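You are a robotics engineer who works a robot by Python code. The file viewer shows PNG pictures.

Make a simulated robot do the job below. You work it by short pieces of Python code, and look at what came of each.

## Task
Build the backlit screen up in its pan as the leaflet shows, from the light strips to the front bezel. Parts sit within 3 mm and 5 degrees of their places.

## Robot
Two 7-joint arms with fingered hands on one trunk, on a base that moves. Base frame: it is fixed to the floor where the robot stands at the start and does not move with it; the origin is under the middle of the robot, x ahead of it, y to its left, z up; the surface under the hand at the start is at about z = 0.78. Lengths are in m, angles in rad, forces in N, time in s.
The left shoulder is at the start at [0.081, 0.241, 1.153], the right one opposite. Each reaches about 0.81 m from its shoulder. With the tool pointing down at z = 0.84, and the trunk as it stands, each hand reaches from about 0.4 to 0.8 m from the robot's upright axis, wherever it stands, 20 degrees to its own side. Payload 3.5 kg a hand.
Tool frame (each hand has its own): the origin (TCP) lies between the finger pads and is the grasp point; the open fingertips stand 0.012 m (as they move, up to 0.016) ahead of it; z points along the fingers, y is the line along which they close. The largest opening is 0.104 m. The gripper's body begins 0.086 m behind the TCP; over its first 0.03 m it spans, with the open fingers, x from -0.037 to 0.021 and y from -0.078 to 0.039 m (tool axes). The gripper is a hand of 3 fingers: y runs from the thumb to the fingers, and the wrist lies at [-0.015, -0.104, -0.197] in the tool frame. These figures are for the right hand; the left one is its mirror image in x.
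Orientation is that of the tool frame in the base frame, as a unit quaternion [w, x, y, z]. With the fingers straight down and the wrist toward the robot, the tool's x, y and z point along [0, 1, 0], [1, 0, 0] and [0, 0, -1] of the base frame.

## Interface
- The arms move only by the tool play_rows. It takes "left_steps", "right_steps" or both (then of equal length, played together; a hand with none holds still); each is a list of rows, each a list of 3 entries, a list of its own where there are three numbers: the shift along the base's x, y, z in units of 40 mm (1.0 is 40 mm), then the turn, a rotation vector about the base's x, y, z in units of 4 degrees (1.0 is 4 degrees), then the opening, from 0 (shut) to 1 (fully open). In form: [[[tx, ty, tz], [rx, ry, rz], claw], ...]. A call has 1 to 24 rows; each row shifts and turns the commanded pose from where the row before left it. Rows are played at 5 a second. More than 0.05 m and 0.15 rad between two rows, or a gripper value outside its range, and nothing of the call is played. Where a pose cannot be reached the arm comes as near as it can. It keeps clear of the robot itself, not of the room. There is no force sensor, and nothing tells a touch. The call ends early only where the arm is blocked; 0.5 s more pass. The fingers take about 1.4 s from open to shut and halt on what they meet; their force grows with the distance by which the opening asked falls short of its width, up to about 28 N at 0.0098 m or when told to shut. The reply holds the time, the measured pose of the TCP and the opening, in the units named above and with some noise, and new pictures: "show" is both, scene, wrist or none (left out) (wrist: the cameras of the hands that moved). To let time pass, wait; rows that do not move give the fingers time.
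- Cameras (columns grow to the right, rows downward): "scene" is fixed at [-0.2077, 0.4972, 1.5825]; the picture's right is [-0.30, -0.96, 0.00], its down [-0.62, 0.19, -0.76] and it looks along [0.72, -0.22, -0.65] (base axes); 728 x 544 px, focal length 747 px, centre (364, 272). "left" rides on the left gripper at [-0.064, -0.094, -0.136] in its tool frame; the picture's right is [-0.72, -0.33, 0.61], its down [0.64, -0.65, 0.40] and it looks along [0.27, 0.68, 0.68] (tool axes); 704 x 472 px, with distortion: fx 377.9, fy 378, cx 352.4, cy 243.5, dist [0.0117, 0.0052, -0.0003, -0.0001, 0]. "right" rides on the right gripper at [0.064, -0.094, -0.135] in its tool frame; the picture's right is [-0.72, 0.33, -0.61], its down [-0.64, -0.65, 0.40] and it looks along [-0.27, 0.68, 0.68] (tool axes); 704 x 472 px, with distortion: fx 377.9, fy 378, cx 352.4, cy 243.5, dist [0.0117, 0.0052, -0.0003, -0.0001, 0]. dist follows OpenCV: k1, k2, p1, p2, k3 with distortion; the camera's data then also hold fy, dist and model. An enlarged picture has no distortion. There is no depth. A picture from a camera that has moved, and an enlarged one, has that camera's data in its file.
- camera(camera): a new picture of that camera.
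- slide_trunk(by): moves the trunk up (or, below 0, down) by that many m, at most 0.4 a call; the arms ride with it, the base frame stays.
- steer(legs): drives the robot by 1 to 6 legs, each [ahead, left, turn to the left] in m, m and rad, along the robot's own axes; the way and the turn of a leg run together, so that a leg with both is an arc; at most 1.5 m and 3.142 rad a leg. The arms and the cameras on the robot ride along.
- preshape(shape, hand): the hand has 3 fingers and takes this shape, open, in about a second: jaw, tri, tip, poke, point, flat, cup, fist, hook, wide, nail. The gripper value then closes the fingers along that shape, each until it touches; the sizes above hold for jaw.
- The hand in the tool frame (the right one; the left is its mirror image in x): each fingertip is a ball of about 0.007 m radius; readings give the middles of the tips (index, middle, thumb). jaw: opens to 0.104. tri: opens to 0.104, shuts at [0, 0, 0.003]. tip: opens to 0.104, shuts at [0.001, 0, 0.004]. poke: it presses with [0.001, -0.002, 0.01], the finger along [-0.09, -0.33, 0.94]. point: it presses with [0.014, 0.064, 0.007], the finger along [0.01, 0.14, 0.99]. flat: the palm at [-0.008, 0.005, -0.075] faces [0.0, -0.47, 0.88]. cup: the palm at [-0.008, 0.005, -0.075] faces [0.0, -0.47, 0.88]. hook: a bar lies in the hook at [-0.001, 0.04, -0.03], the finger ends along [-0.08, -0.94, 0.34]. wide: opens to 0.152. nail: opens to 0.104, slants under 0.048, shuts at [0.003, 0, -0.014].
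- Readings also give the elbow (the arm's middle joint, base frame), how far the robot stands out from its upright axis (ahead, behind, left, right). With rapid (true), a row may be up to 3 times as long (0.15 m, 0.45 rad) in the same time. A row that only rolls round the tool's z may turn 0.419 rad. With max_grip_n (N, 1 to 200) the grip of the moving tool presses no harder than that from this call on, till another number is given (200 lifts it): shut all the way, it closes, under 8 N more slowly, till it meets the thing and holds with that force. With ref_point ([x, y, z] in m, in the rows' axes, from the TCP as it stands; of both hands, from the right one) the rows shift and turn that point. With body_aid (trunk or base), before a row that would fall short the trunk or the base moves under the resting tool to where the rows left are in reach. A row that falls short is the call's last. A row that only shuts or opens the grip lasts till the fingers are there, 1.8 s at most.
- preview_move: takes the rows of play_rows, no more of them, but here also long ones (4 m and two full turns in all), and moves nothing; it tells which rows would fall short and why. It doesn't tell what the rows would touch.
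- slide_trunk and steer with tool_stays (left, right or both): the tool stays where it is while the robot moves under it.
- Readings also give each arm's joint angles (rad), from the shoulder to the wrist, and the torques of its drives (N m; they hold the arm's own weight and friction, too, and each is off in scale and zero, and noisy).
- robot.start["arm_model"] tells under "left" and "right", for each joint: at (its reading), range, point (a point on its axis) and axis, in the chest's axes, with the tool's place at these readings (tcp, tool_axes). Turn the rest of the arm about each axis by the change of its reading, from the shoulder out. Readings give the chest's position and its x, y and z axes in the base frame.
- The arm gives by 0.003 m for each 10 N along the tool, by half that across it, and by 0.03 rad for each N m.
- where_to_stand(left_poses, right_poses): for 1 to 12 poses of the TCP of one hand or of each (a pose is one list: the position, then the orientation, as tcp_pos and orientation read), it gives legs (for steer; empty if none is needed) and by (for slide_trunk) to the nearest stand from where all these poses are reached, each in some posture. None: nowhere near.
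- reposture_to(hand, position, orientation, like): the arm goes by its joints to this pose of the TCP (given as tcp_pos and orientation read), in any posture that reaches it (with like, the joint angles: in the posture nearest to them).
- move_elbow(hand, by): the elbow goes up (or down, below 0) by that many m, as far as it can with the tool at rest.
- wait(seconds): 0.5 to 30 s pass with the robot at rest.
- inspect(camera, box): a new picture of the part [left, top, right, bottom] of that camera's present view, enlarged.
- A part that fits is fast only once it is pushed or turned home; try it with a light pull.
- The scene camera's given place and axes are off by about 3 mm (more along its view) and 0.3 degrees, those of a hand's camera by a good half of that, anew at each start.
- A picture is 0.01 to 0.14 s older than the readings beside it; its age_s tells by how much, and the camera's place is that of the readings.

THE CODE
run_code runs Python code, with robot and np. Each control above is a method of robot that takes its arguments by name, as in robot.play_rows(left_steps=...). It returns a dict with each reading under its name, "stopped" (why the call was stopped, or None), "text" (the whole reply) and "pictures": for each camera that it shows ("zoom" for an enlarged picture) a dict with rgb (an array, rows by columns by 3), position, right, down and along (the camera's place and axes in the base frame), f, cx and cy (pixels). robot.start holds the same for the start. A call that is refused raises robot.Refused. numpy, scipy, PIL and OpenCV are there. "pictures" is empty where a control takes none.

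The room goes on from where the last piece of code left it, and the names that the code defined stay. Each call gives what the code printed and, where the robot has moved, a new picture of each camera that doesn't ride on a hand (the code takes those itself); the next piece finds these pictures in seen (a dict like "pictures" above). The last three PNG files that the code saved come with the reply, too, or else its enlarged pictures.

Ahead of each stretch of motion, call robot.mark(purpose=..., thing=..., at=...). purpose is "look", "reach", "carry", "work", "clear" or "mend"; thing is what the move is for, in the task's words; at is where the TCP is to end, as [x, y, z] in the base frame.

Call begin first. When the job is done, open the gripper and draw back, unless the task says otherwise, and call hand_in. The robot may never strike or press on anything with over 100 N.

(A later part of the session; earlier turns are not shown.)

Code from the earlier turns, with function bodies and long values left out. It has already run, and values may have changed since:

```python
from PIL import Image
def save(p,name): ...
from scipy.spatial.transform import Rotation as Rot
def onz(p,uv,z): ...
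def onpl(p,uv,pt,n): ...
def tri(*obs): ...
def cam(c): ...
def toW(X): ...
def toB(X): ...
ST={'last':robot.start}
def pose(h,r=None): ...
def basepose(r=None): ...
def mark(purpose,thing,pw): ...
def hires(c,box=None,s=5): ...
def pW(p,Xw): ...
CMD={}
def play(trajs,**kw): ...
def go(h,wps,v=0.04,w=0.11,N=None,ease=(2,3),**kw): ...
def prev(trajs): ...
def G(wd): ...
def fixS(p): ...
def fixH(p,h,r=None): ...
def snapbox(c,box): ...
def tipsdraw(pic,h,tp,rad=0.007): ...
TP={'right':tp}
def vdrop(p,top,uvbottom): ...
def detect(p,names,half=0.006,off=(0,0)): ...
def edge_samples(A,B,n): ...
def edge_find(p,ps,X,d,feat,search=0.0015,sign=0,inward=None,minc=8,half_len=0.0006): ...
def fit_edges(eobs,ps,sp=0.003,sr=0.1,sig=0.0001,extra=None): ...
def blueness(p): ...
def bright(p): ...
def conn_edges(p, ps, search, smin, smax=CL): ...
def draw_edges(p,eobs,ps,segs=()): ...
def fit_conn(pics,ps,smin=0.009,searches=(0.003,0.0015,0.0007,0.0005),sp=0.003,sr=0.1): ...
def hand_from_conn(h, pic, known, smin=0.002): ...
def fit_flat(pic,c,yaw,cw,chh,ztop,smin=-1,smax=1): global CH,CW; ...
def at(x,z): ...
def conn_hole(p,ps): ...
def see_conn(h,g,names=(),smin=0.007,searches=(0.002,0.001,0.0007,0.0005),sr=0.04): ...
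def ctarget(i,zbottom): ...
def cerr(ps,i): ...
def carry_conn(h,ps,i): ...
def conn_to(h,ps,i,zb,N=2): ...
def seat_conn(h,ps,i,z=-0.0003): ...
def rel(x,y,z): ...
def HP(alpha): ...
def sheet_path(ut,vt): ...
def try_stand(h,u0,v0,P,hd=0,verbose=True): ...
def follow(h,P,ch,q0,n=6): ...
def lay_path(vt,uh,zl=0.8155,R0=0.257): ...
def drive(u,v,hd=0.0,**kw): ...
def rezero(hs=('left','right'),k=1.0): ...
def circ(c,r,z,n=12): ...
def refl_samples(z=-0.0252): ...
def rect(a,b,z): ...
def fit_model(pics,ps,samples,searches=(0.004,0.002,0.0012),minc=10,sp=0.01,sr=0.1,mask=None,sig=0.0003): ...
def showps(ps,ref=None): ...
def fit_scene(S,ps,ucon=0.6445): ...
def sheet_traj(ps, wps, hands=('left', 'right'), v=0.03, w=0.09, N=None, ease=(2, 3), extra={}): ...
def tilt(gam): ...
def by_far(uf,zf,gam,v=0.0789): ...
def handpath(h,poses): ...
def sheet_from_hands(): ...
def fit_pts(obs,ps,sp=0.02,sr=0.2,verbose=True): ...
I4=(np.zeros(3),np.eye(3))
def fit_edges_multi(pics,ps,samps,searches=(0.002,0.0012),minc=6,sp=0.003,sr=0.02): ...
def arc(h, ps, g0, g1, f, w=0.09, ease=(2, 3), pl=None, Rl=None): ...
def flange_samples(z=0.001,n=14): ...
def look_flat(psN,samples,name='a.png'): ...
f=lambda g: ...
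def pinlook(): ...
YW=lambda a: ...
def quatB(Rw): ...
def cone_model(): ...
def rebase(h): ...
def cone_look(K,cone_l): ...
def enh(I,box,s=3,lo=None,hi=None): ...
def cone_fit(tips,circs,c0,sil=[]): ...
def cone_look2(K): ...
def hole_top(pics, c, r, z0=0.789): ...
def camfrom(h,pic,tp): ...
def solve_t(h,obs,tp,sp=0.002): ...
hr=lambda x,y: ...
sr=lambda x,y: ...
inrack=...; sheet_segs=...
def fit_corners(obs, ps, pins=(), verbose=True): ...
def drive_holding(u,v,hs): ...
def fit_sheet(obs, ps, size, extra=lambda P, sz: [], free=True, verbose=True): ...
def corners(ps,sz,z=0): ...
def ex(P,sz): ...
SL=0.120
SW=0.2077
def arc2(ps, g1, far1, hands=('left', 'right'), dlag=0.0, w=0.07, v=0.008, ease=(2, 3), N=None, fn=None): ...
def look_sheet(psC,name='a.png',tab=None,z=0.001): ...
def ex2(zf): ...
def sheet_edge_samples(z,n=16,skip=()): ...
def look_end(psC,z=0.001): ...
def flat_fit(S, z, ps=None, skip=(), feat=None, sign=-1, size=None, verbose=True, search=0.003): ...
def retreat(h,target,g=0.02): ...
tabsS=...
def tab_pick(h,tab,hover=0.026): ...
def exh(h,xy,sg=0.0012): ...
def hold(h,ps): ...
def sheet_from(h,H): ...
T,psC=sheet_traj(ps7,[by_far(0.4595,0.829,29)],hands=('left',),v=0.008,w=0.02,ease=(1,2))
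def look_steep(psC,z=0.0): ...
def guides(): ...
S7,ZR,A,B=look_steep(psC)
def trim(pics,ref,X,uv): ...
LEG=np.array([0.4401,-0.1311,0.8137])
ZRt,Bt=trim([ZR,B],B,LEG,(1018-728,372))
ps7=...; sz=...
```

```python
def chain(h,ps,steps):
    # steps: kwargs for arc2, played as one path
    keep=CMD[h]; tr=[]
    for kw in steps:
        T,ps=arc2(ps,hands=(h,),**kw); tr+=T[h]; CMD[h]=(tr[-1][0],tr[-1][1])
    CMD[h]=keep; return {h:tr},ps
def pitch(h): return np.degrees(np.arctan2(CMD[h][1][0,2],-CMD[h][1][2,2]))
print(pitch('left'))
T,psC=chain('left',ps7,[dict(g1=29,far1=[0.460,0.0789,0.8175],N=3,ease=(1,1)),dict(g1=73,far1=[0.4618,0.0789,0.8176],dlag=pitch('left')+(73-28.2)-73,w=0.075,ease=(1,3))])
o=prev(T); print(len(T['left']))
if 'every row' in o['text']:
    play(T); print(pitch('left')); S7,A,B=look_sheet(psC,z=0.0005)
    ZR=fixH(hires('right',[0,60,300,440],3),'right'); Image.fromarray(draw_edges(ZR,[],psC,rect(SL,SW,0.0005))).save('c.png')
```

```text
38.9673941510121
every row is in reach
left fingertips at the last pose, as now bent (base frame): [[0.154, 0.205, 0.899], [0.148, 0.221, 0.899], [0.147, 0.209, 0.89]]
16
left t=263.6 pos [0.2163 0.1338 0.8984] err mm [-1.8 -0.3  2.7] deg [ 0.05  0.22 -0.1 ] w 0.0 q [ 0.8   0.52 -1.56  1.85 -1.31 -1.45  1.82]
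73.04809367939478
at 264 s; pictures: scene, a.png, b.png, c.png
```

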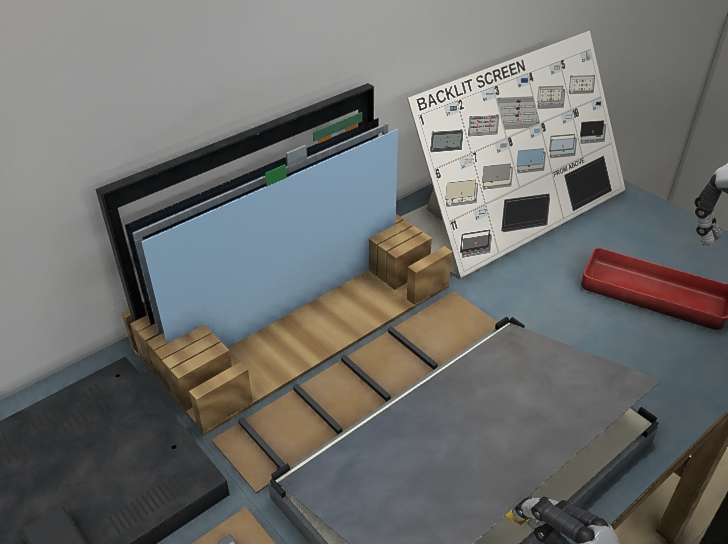

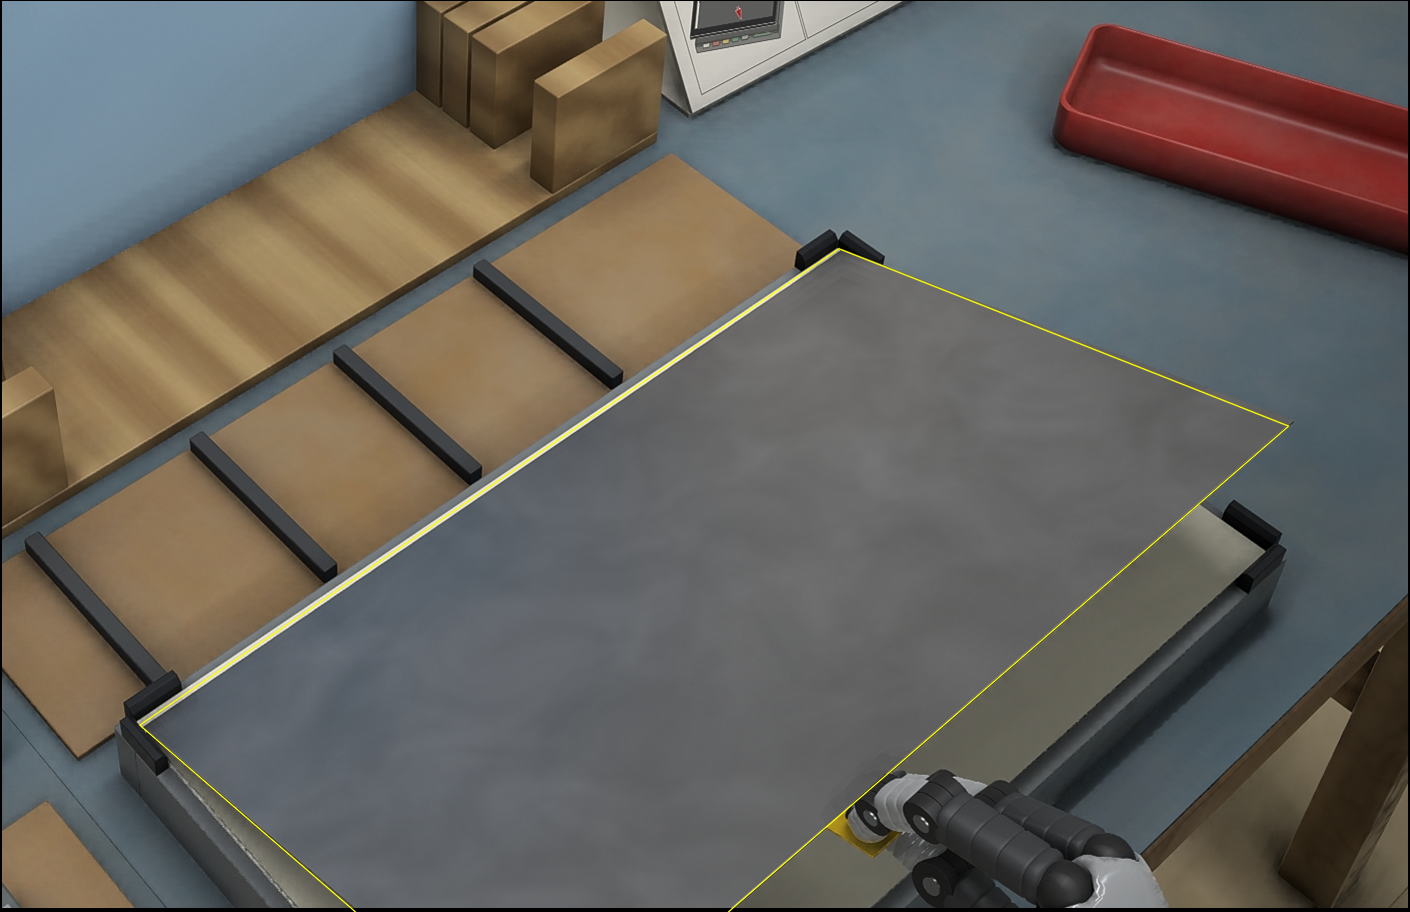

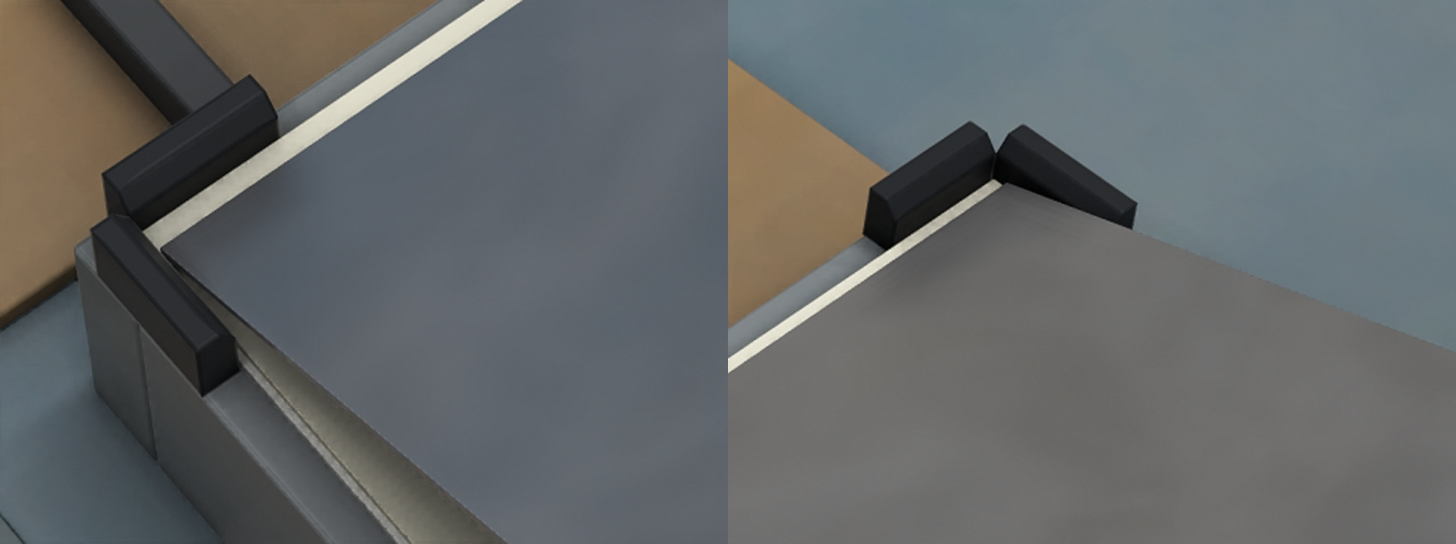

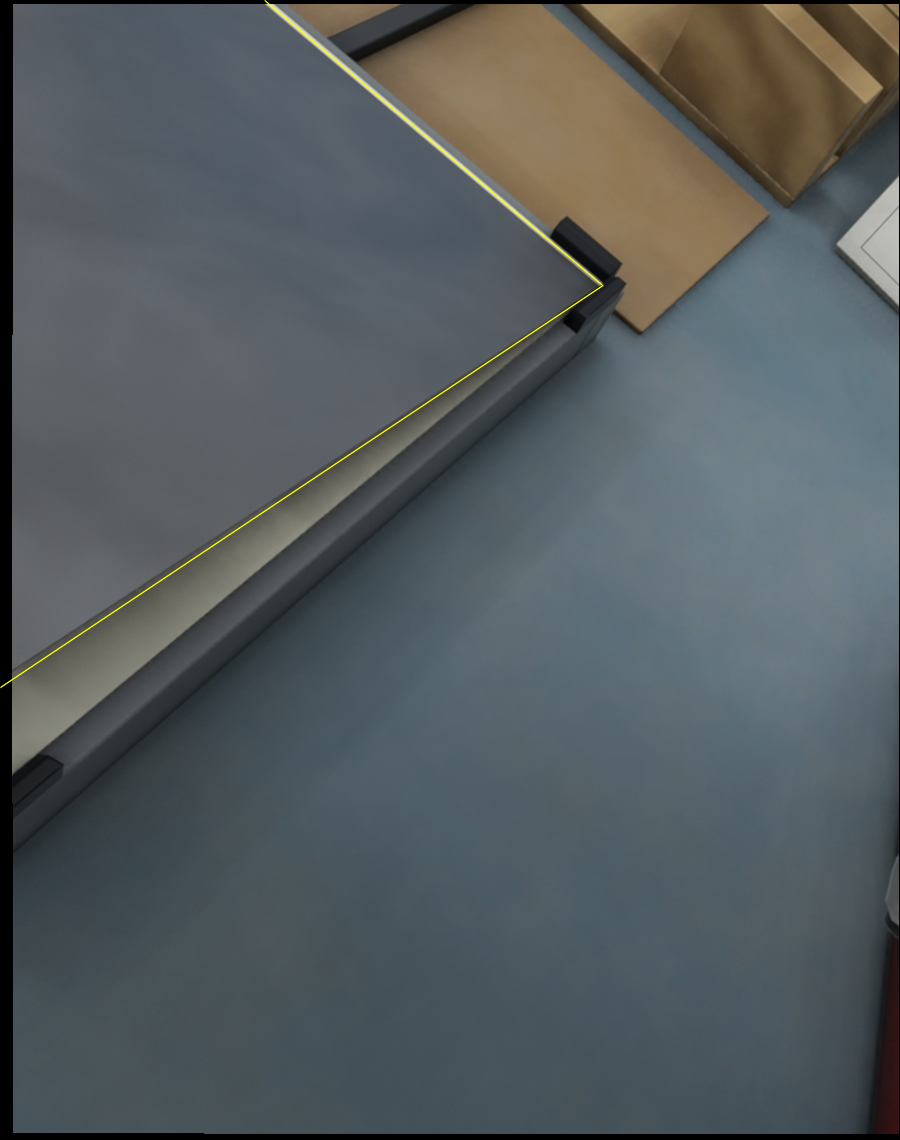

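```python
HANDS=('left',)
ps7,_=fit_sheet([(S7,(-1,-1,0.0005),(1293,421)),(A,(1,1,0.0005),(162,249)),(B,(1,-1,0.0005),(1006-728,183))],psC,(SL,SW),ex2(0.8176),free=False); corners(ps7,(SL,SW))
T,psC=arc2(ps7,87.7,[0.4628,0.0789,0.8176],hands=('left',),dlag=pitch('left')+(87.7-72.6)-76,v=0.005,w=0.05,ease=(1,3))
play(T)
S7,A,B,C,D=look_end(psC,z=0.0005)
```

```text
res sigma [-0.5 -0.2  0.   0.1  0.5  0.2  1.   0.3  0.2] size [0.12   0.2077]
   farL [0.4596 0.2862 0.8178]
   farR [ 0.46   -0.1292  0.8177]
   nearL [0.2311 0.286  0.891 ]
   nearR [ 0.2315 -0.1294  0.891 ]
   tilt YXZ [17.78 -0.01  0.06]
left t=265.5 pos [0.2078 0.1353 0.8296] err mm [-1.3  0.6  1.4] deg [ 0.14  0.14 -0.23] w 0.0 q [ 0.71  0.43 -1.61  1.54 -1.48 -1.5   2.05]
at 266 s; pictures: scene, a.png, b.png
```

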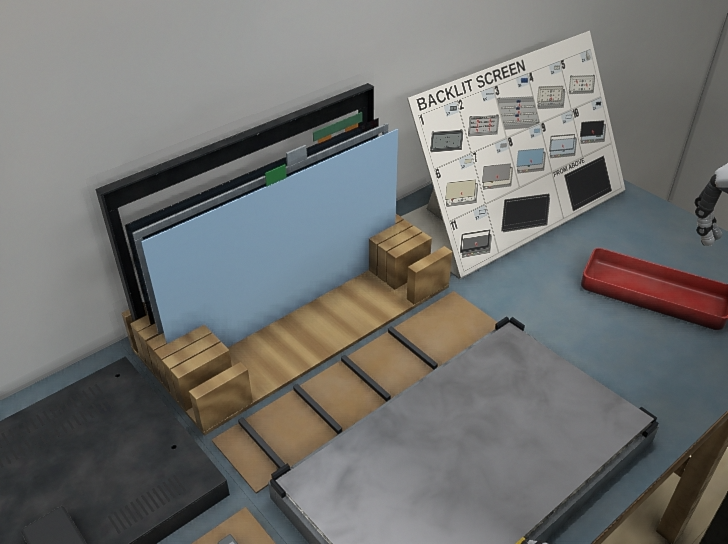

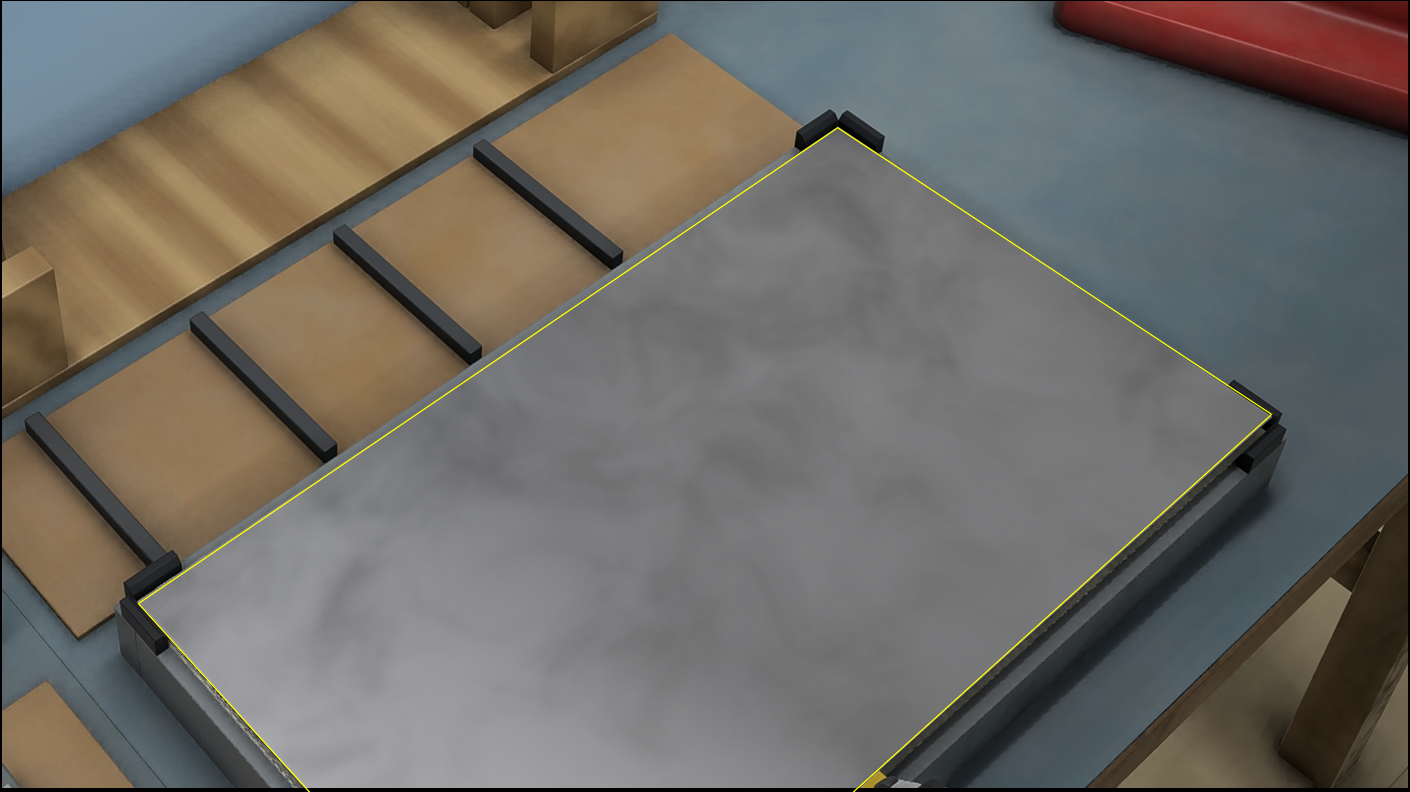

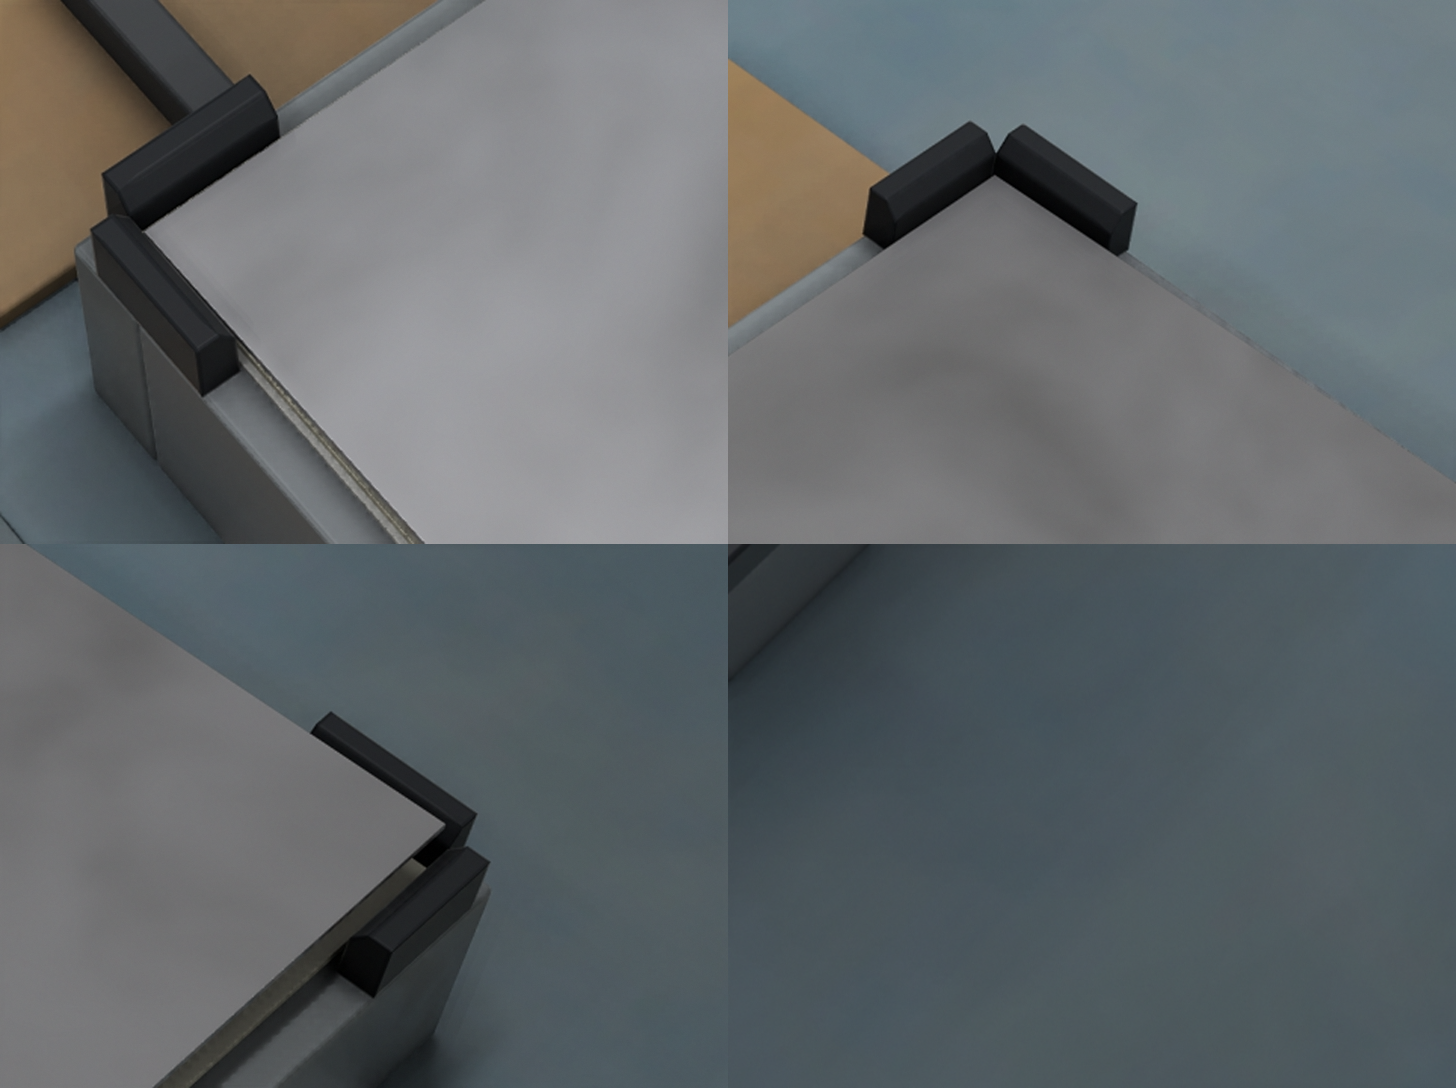

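```python
T,psC=arc2(psC,89.85,[0.4627,0.0788,0.8176],hands=('left',),dlag=2.15,v=0.005,w=0.02,ease=(1,2))
play(T); print(ST['last']['left_fingertips'])
p,R=CMD['left']; mark('clear','gray film',p+[-0.035,0,0.004])
play({'left':[(p,R,G(0.013))]})
S7,A,B,C,D=look_end(psC,z=0.0005)
def three_corners(A,B,C,uv,z):
    P=[toW(onz(p,q,z)) for p,q in zip((A,B,C),uv) if q is not None]; print([np.round(x[:2],4) for x in P]); return P
xG=flat_fit(S7,0.8181,sign=0,search=0.002)
```

```text
left t=266.7 pos [0.2062 0.1352 0.8202] err mm [-2.5  0.6  1.5] deg [ 0.23  0.   -0.24] w 0.0 q [ 0.71  0.41 -1.63  1.5  -1.47 -1.52  2.07]
[[-0.0062, 0.0031, 0.0029], [0.0109, 0.0034, 0.0035], [0.0004, -0.0071, 0.0038]]
left t=267.8 pos [0.2061 0.1353 0.8203] err mm [-2.7  0.7  1.6] deg [ 0.14  0.14 -0.23] w 0.0119 q [ 0.71  0.41 -1.63  1.5  -1.47 -1.52  2.07]
centre off mm [ 0.06 -0.51] yaw deg -0.3 edge res mm {0: (0.14, 22), 1: (0.23, 18), 2: (0.16, 10), 3: (0.34, 15)}
at 268 s; pictures: scene, a.png, b.png
```

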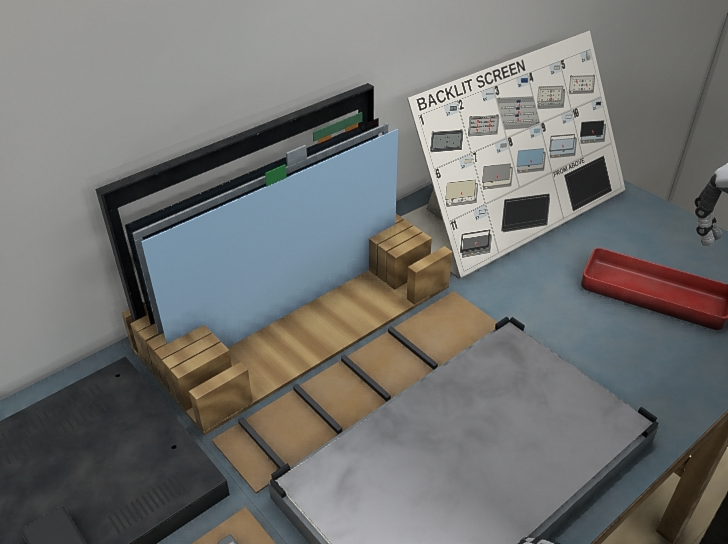

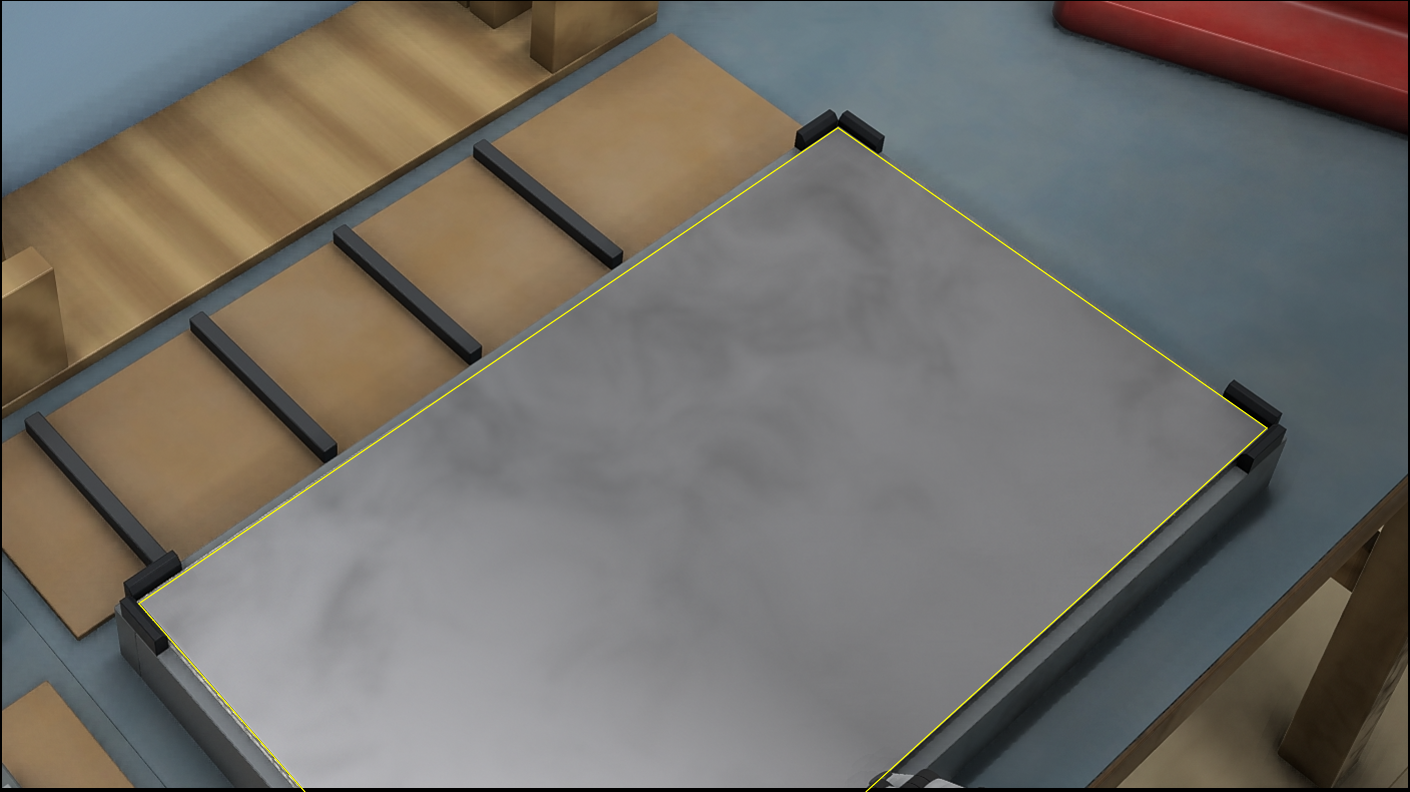

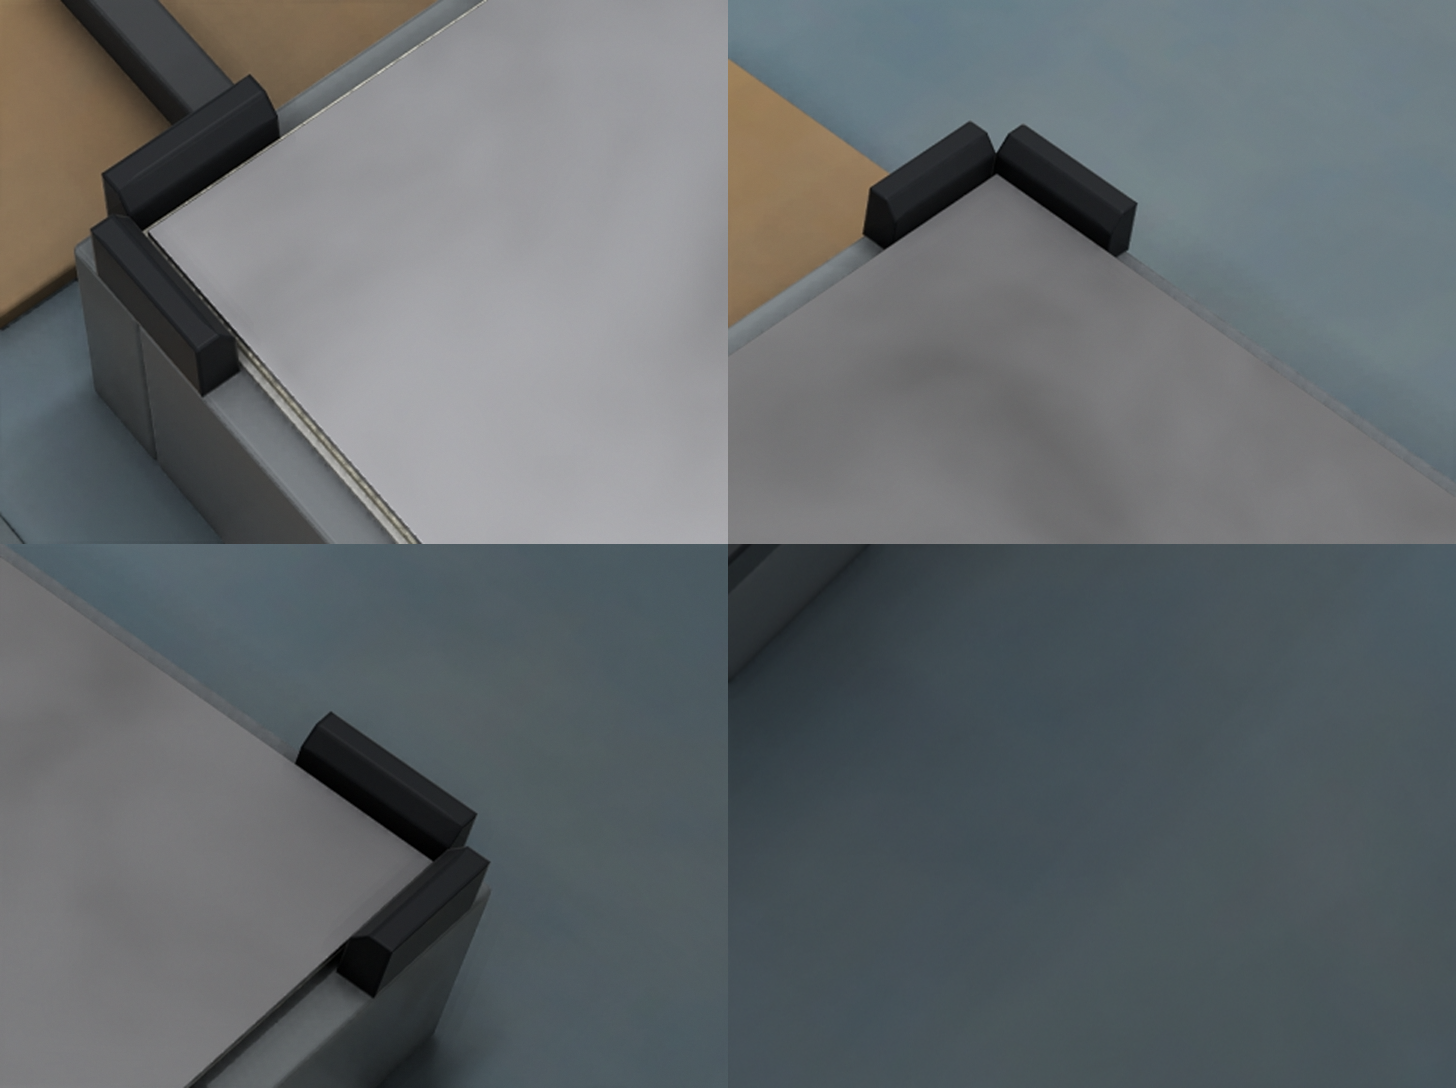

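```python
b=basepose(); st=(0.012,0.04); tabB=np.array([0.7113,0.0845,1.046])
mark('reach','blue film',tabB)
tg=tabB+[-0.02,0,0.05]-[st[0]-b[0],st[1]-b[1],0]; print(tg)
if retreat('left',tg):
    drive(st[0],st[1],0.0); rezero(k=0.8)
    ZL=fixH(hires('left',[300,150,620,440],3),'left'); TP['left']=pose('left')
    Image.fromarray(tipsdraw(dict(ZL,rgb=draw_edges(ZL,[],inrack(0.7113),sheet_segs(tabsS['blue']))),'left',TP['left'])).save('a.png')
```

```text
[0.3742 0.1026 1.096 ]
every row is in reach
left fingertips at the last pose, as now bent (base frame): [[0.317, 0.241, 1.093], [0.312, 0.257, 1.093], [0.289, 0.235, 1.094]]
15
left t=271.3 pos [0.3717 0.1021 1.0968] err mm [-2.5 -0.5  0.8] deg [-0.29  0.22 -0.06] w 0.0188 q [ 1.7  -0.   -0.84  0.96  0.62 -1.64  0.66]
base [0.02   0.0421 0.0045] t 273.3
left [0.6995 0.0875 1.0964] meas-cmd mm [ 0.4 -1.8  0.4] [-0.29  0.22 -0.13]
right [ 0.5944 -0.2745  1.0203] meas-cmd mm [ 3.3 -2.  -0.3] [-0.08  0.08  0.08]
at 273 s; pictures: scene, a.png
```

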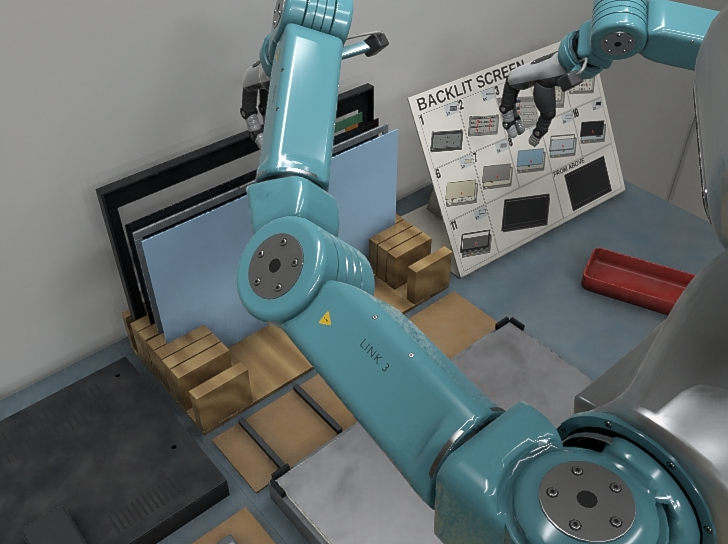

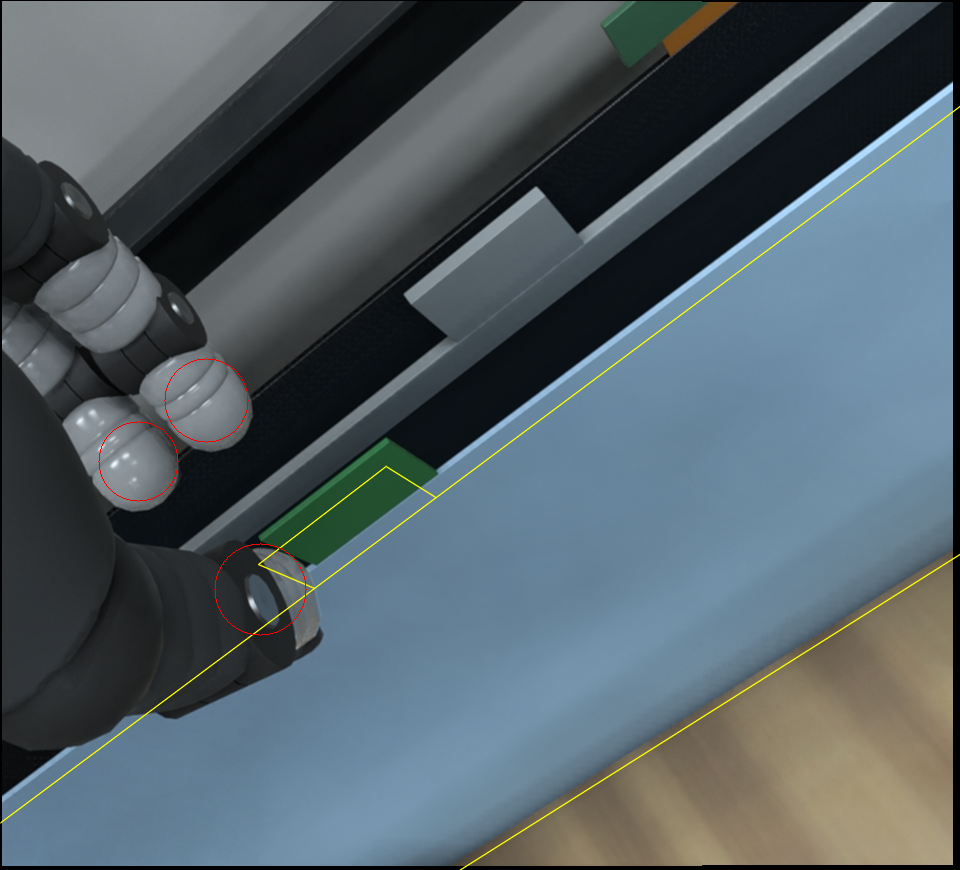

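```python
print('green top',toW(onz(ZL,(388,441),1.050)),toW(onz(ZL,(260,539),1.05)),'base',toW(onz(ZL,(438,472),1.029)),'frame tab',toW(onz(ZL,(408,297),1.05)),toW(onz(ZL,(541,191),1.05)))
SR2=fixS(hires('scene',[340,100,440,180],6)); save(SR2,'a.png')
for n,u in (('blue',0.711),('frame',0.7345),('panel',0.7568)): print(n,pW(SR2,[u,-0.1294,1.029]))
raw=cam('left'); print('raw cam',toW(raw['position']),'mine',toW(ZL['position']))
```

```text
green top [0.7152 0.0701 1.05  ] [0.7154 0.1021 1.05  ] base [0.7153 0.0699 1.029 ] frame tab [0.7378 0.0514 1.05  ] [0.7374 0.0196 1.05  ]
blue [354.8241 177.7166]
frame [291.0586 141.4002]
panel [231.9774 107.7515]
raw cam [0.6051 0.0228 1.2328] mine [0.6046 0.0258 1.2329]
at 273 s; pictures: a.png
```

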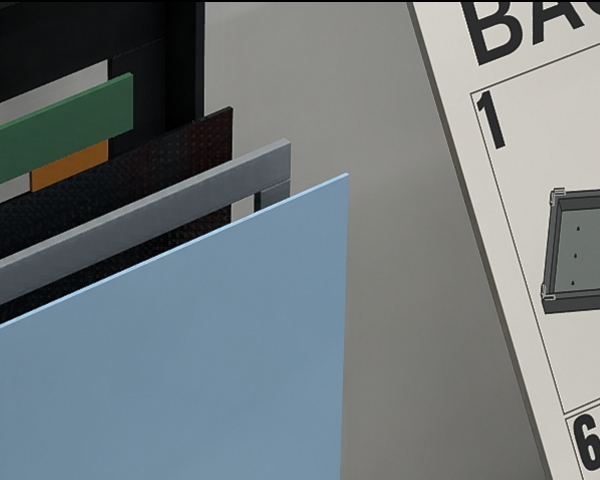

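```python
SBL=fixS(hires('scene',[85,170,185,270],6)); SBR=fixS(hires('scene',[310,70,410,170],6))
Image.fromarray(np.hstack([SBL['rgb'],SBR['rgb']])).save('a.png')
ZLf=fixH(hires('left',[0,0,704,472],2),'left'); save(ZLf,'b.png'); ZRf=fixH(hires('right',[0,0,704,472],2),'right'); save(ZRf,'c.png')
```

```text
at 273 s; pictures: a.png, b.png, c.png
```

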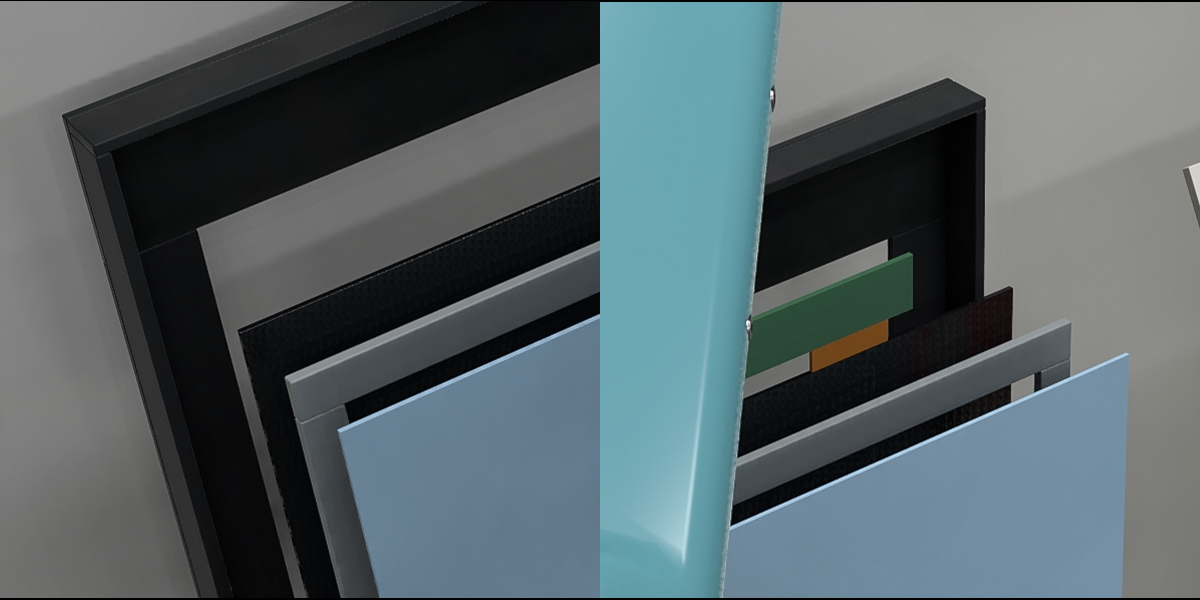

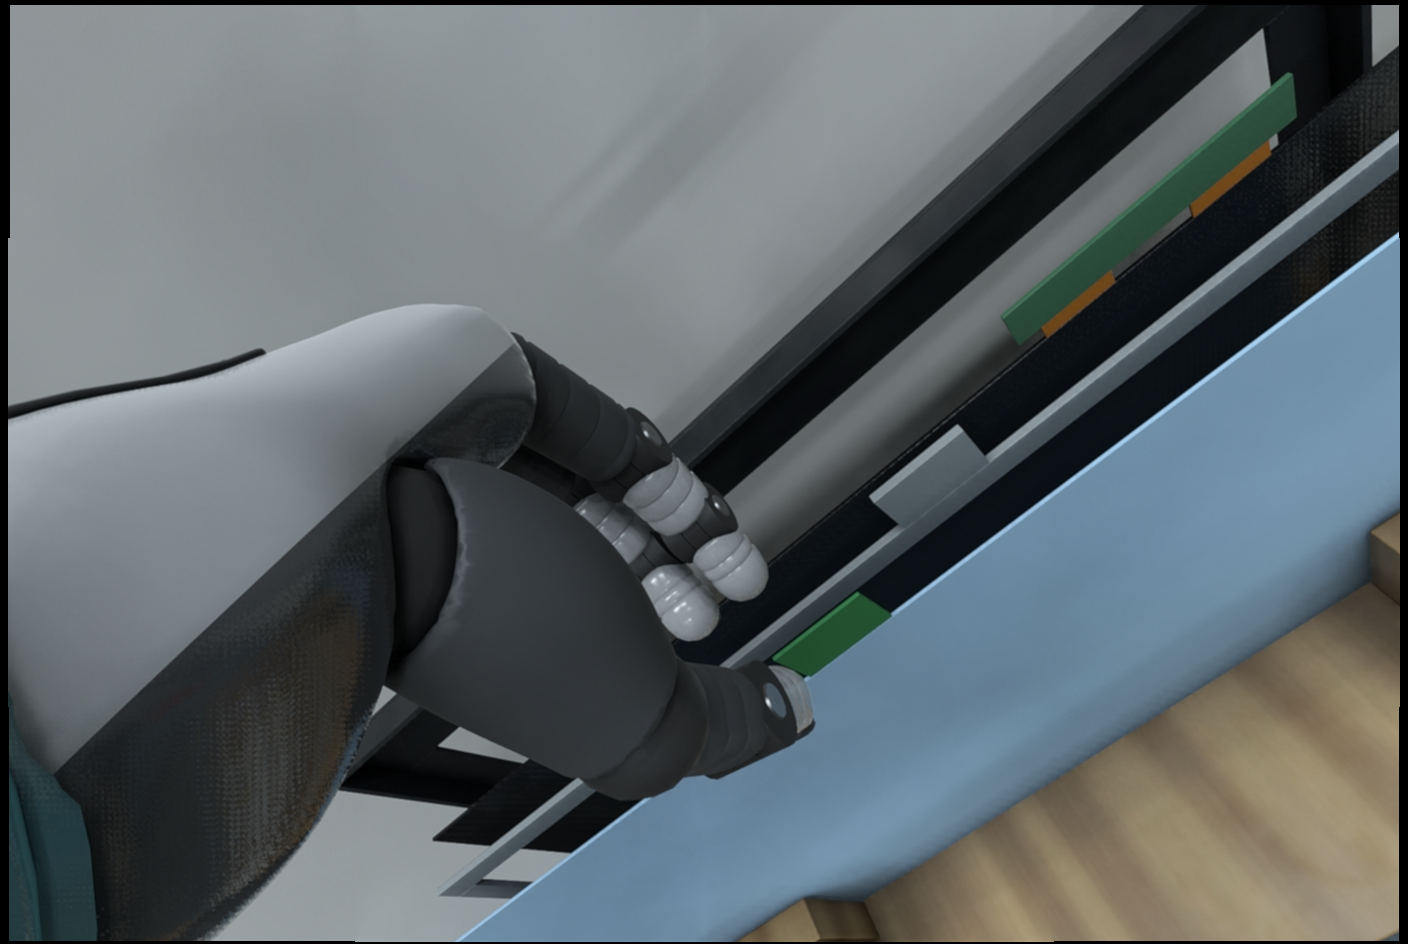

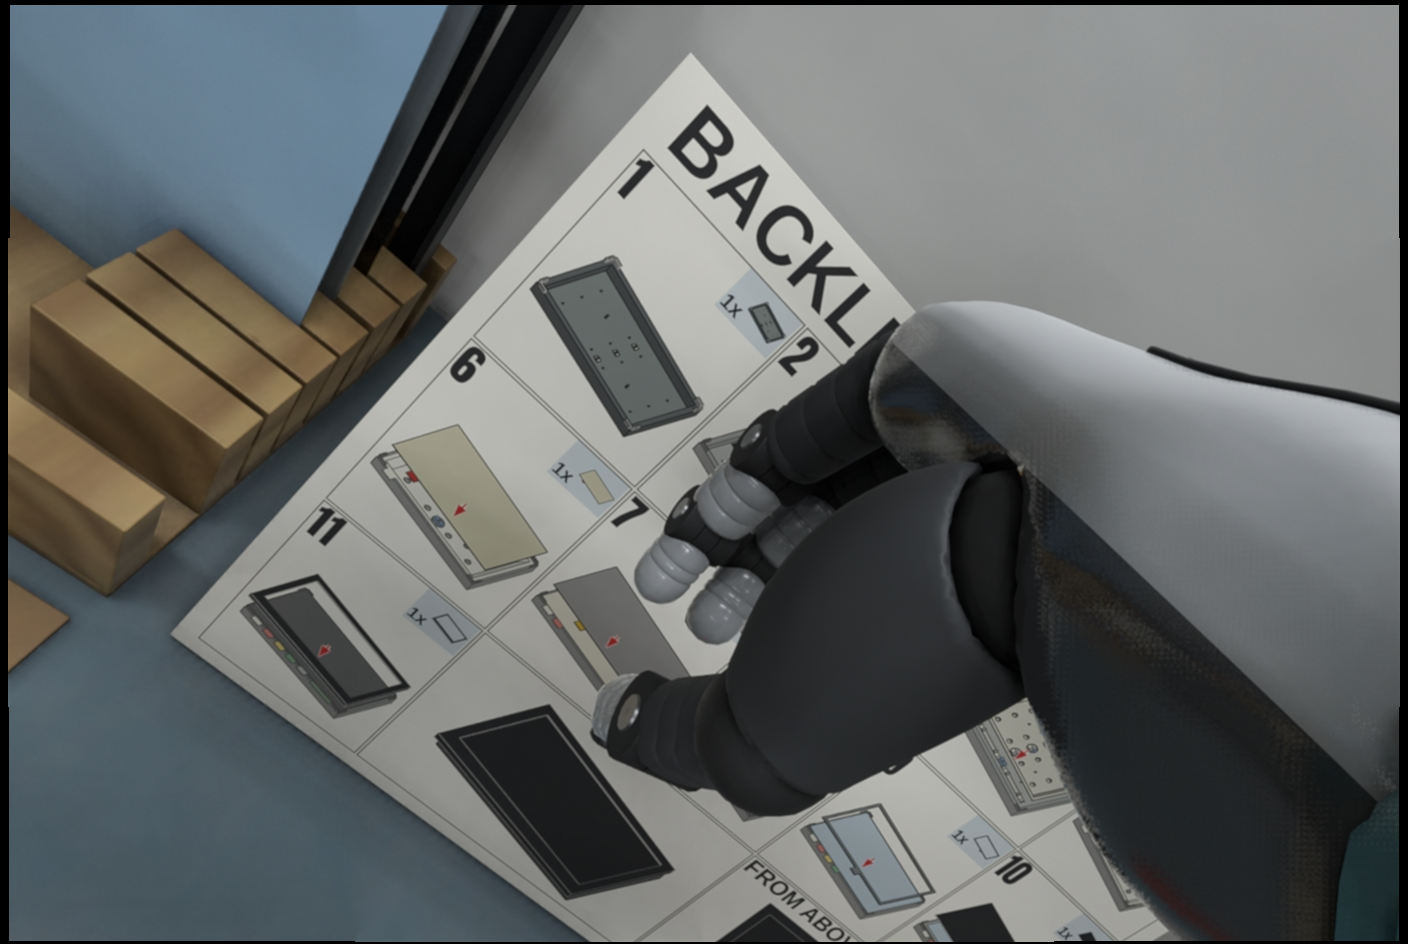

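```python
for n,(a,b) in {'frameL':((286,378),(439,892)),'panelL':((239,329),(433,839)),'winL':((197,229),(439,745))}.items():
    X,res=tri((SBL,a),(ZLf,b)); print(n,toW(X),res*1e3)
for n,(a,b) in {'pcbR':((310,254),(1290,74)),'winR':((288,239),(1263,28))}.items():
    X,res=tri((SBR,a),(ZLf,b)); print(n,toW(X),res*1e3)
Zs=dict(ZLf,position=ZLf['position']+toB([-0.002,0.0025,0]))
for n,(S,a,b) in {'frameL':(SBL,(286,378),(439,892)),'panelL':(SBL,(239,329),(433,839)),'winL':(SBL,(197,229),(439,745)),'pcbR':(SBR,(310,254),(1290,74)),'winR':(SBR,(288,239),(1263,28))}.items():
    X,res=tri((S,a),(Zs,b)); print(' corr',n,toW(X),res*1e3)
for ub in (0.79,0.795,0.80):
    pl=lambda S,uv,u:np.round(toW(onpl(S,uv,toB([u,0,0]),toB([1,0,0]))),4)
    print(ub,'back TL',pl(SBL,(63,115),ub),'back TR',pl(SBR,(348,78),ub),'winL',pl(SBL,(197,229),ub),'winR',pl(SBR,(288,239),ub))
    zt=pl(SBL,(63,115),ub)[2]; print('   front TL',np.round(toW(onz(SBL,(95,147),zt)),4),'front TR',np.round(toW(onz(SBR,(386,99),zt)),4))
```

```text
frameL [0.7391 0.2853 1.027 ] [0.3738 0.3738]
panelL [0.7605 0.2852 1.0275] [0.0297 0.0297]
winL [0.7988 0.2757 1.0276] [0.0047 0.0047]
pcbR [ 0.7636 -0.103   1.0449] [1.0291 1.0291]
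winR [ 0.8019 -0.1276  1.0247] [0.9189 0.9189]
 corr frameL [0.7364 0.2861 1.0287] [0.6977 0.6977]
 corr panelL [0.7576 0.286  1.0292] [0.3792 0.3792]
 corr winL [0.7957 0.2766 1.0293] [0.3899 0.3899]
 corr pcbR [ 0.7578 -0.0978  1.0491] [0.7446 0.7446]
 corr winR [ 0.7951 -0.1217  1.0296] [0.6795 0.6795]
0.79 back TL [0.79   0.2991 1.0716] back TR [ 0.79   -0.1365  1.0712] winL [0.79   0.2786 1.0337] winR [ 0.79   -0.1166  1.0335]
   front TL [0.7751 0.2992 1.0716] front TR [ 0.7747 -0.1358  1.0716]
0.795 back TL [0.795  0.2976 1.0683] back TR [ 0.795  -0.1408  1.068 ] winL [0.795  0.2769 1.0302] winR [ 0.795  -0.1208  1.03  ]
   front TL [0.7801 0.2977 1.0683] front TR [ 0.7796 -0.1402  1.0683]
0.8 back TL [0.8    0.2961 1.0651] back TR [ 0.8    -0.1451  1.0647] winL [0.8    0.2753 1.0267] winR [ 0.8    -0.1249  1.0265]
   front TL [0.7849 0.2962 1.0651] front TR [ 0.7844 -0.1444  1.0651]
at 273 s; pictures: none, as the robot has not moved
```

```python
Sx=fixS(cam('scene')); tp=np.array([0.3985,0.2399,1.1295])
for n,(x,y),xo in (('mid PIP',(178,344),0.020),('mid DIP',(218,433),0.0185),('mid MCP',(197,272),0.012),('idx PIP',(263,327),0.0015),('idx DIP',(284,398),0.001),('mid ball',(262,478),0.0106)):
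    X=toW(onpl(Sx,(230+x/3,150+y/3),toB(tp+[0,xo,0]),toB([0,1,0]))); print(n,np.round((X-tp)*1e3,1))
tab_pick('left',[0.7150,0.083,1.046])
mark('carry','blue film',[0.207,0.085,0.82])
go('left',[(CMD['left'][0]+[-0.001,0,0.015],HP(2),0.0,0.0),(CMD['left'][0]+[-0.002,0,0.087],HP(2),0.0)],v=0.016,ease=(3,2))
S6=fixS(hires('scene',[90,40,470,400],3)); ps0=inrack(0.712); ps0=(ps0[0]+[0,0,0.087],ps0[1])
Image.fromarray(draw_edges(S6,[],ps0,sheet_segs(tabsS['blue']))).save('a.png')
```

```text
mid PIP [35.8 20.  27.9]
mid DIP [20.4 18.5  2. ]
mid MCP [34.8 12.  51.6]
idx PIP [18.   1.5 35.7]
idx DIP [10.   1.  13.1]
mid ball [ 10.1  10.6 -14. ]
left t=274.8 pos [0.7115 0.0837 1.046 ] err mm [-3.5  0.7  0. ] deg [-0.32  0.06  0.2 ] w 0.0151 q [ 1.62 -0.02 -0.87  0.92  0.58 -1.53  0.66]
left t=275.9 pos [0.712  0.0839 1.0461] err mm [-3.   0.9  0.1] deg [-0.13  0.19  0.1 ] w 0.0002 q [ 1.62 -0.02 -0.87  0.92  0.58 -1.52  0.66]
[[-0.0078, 0.0038, 0.0041], [0.011, 0.005, 0.0037], [-0.0014, -0.0061, 0.003]]
left t=278.2 pos [0.71   0.084  1.1317] err mm [-3.   1.  -1.3] deg [-0.01  0.35  0.2 ] w 0.0002 q [ 1.87 -0.03 -0.99  0.78  0.78 -1.54  0.65]
at 278 s; pictures: scene, c.png, a.png
```

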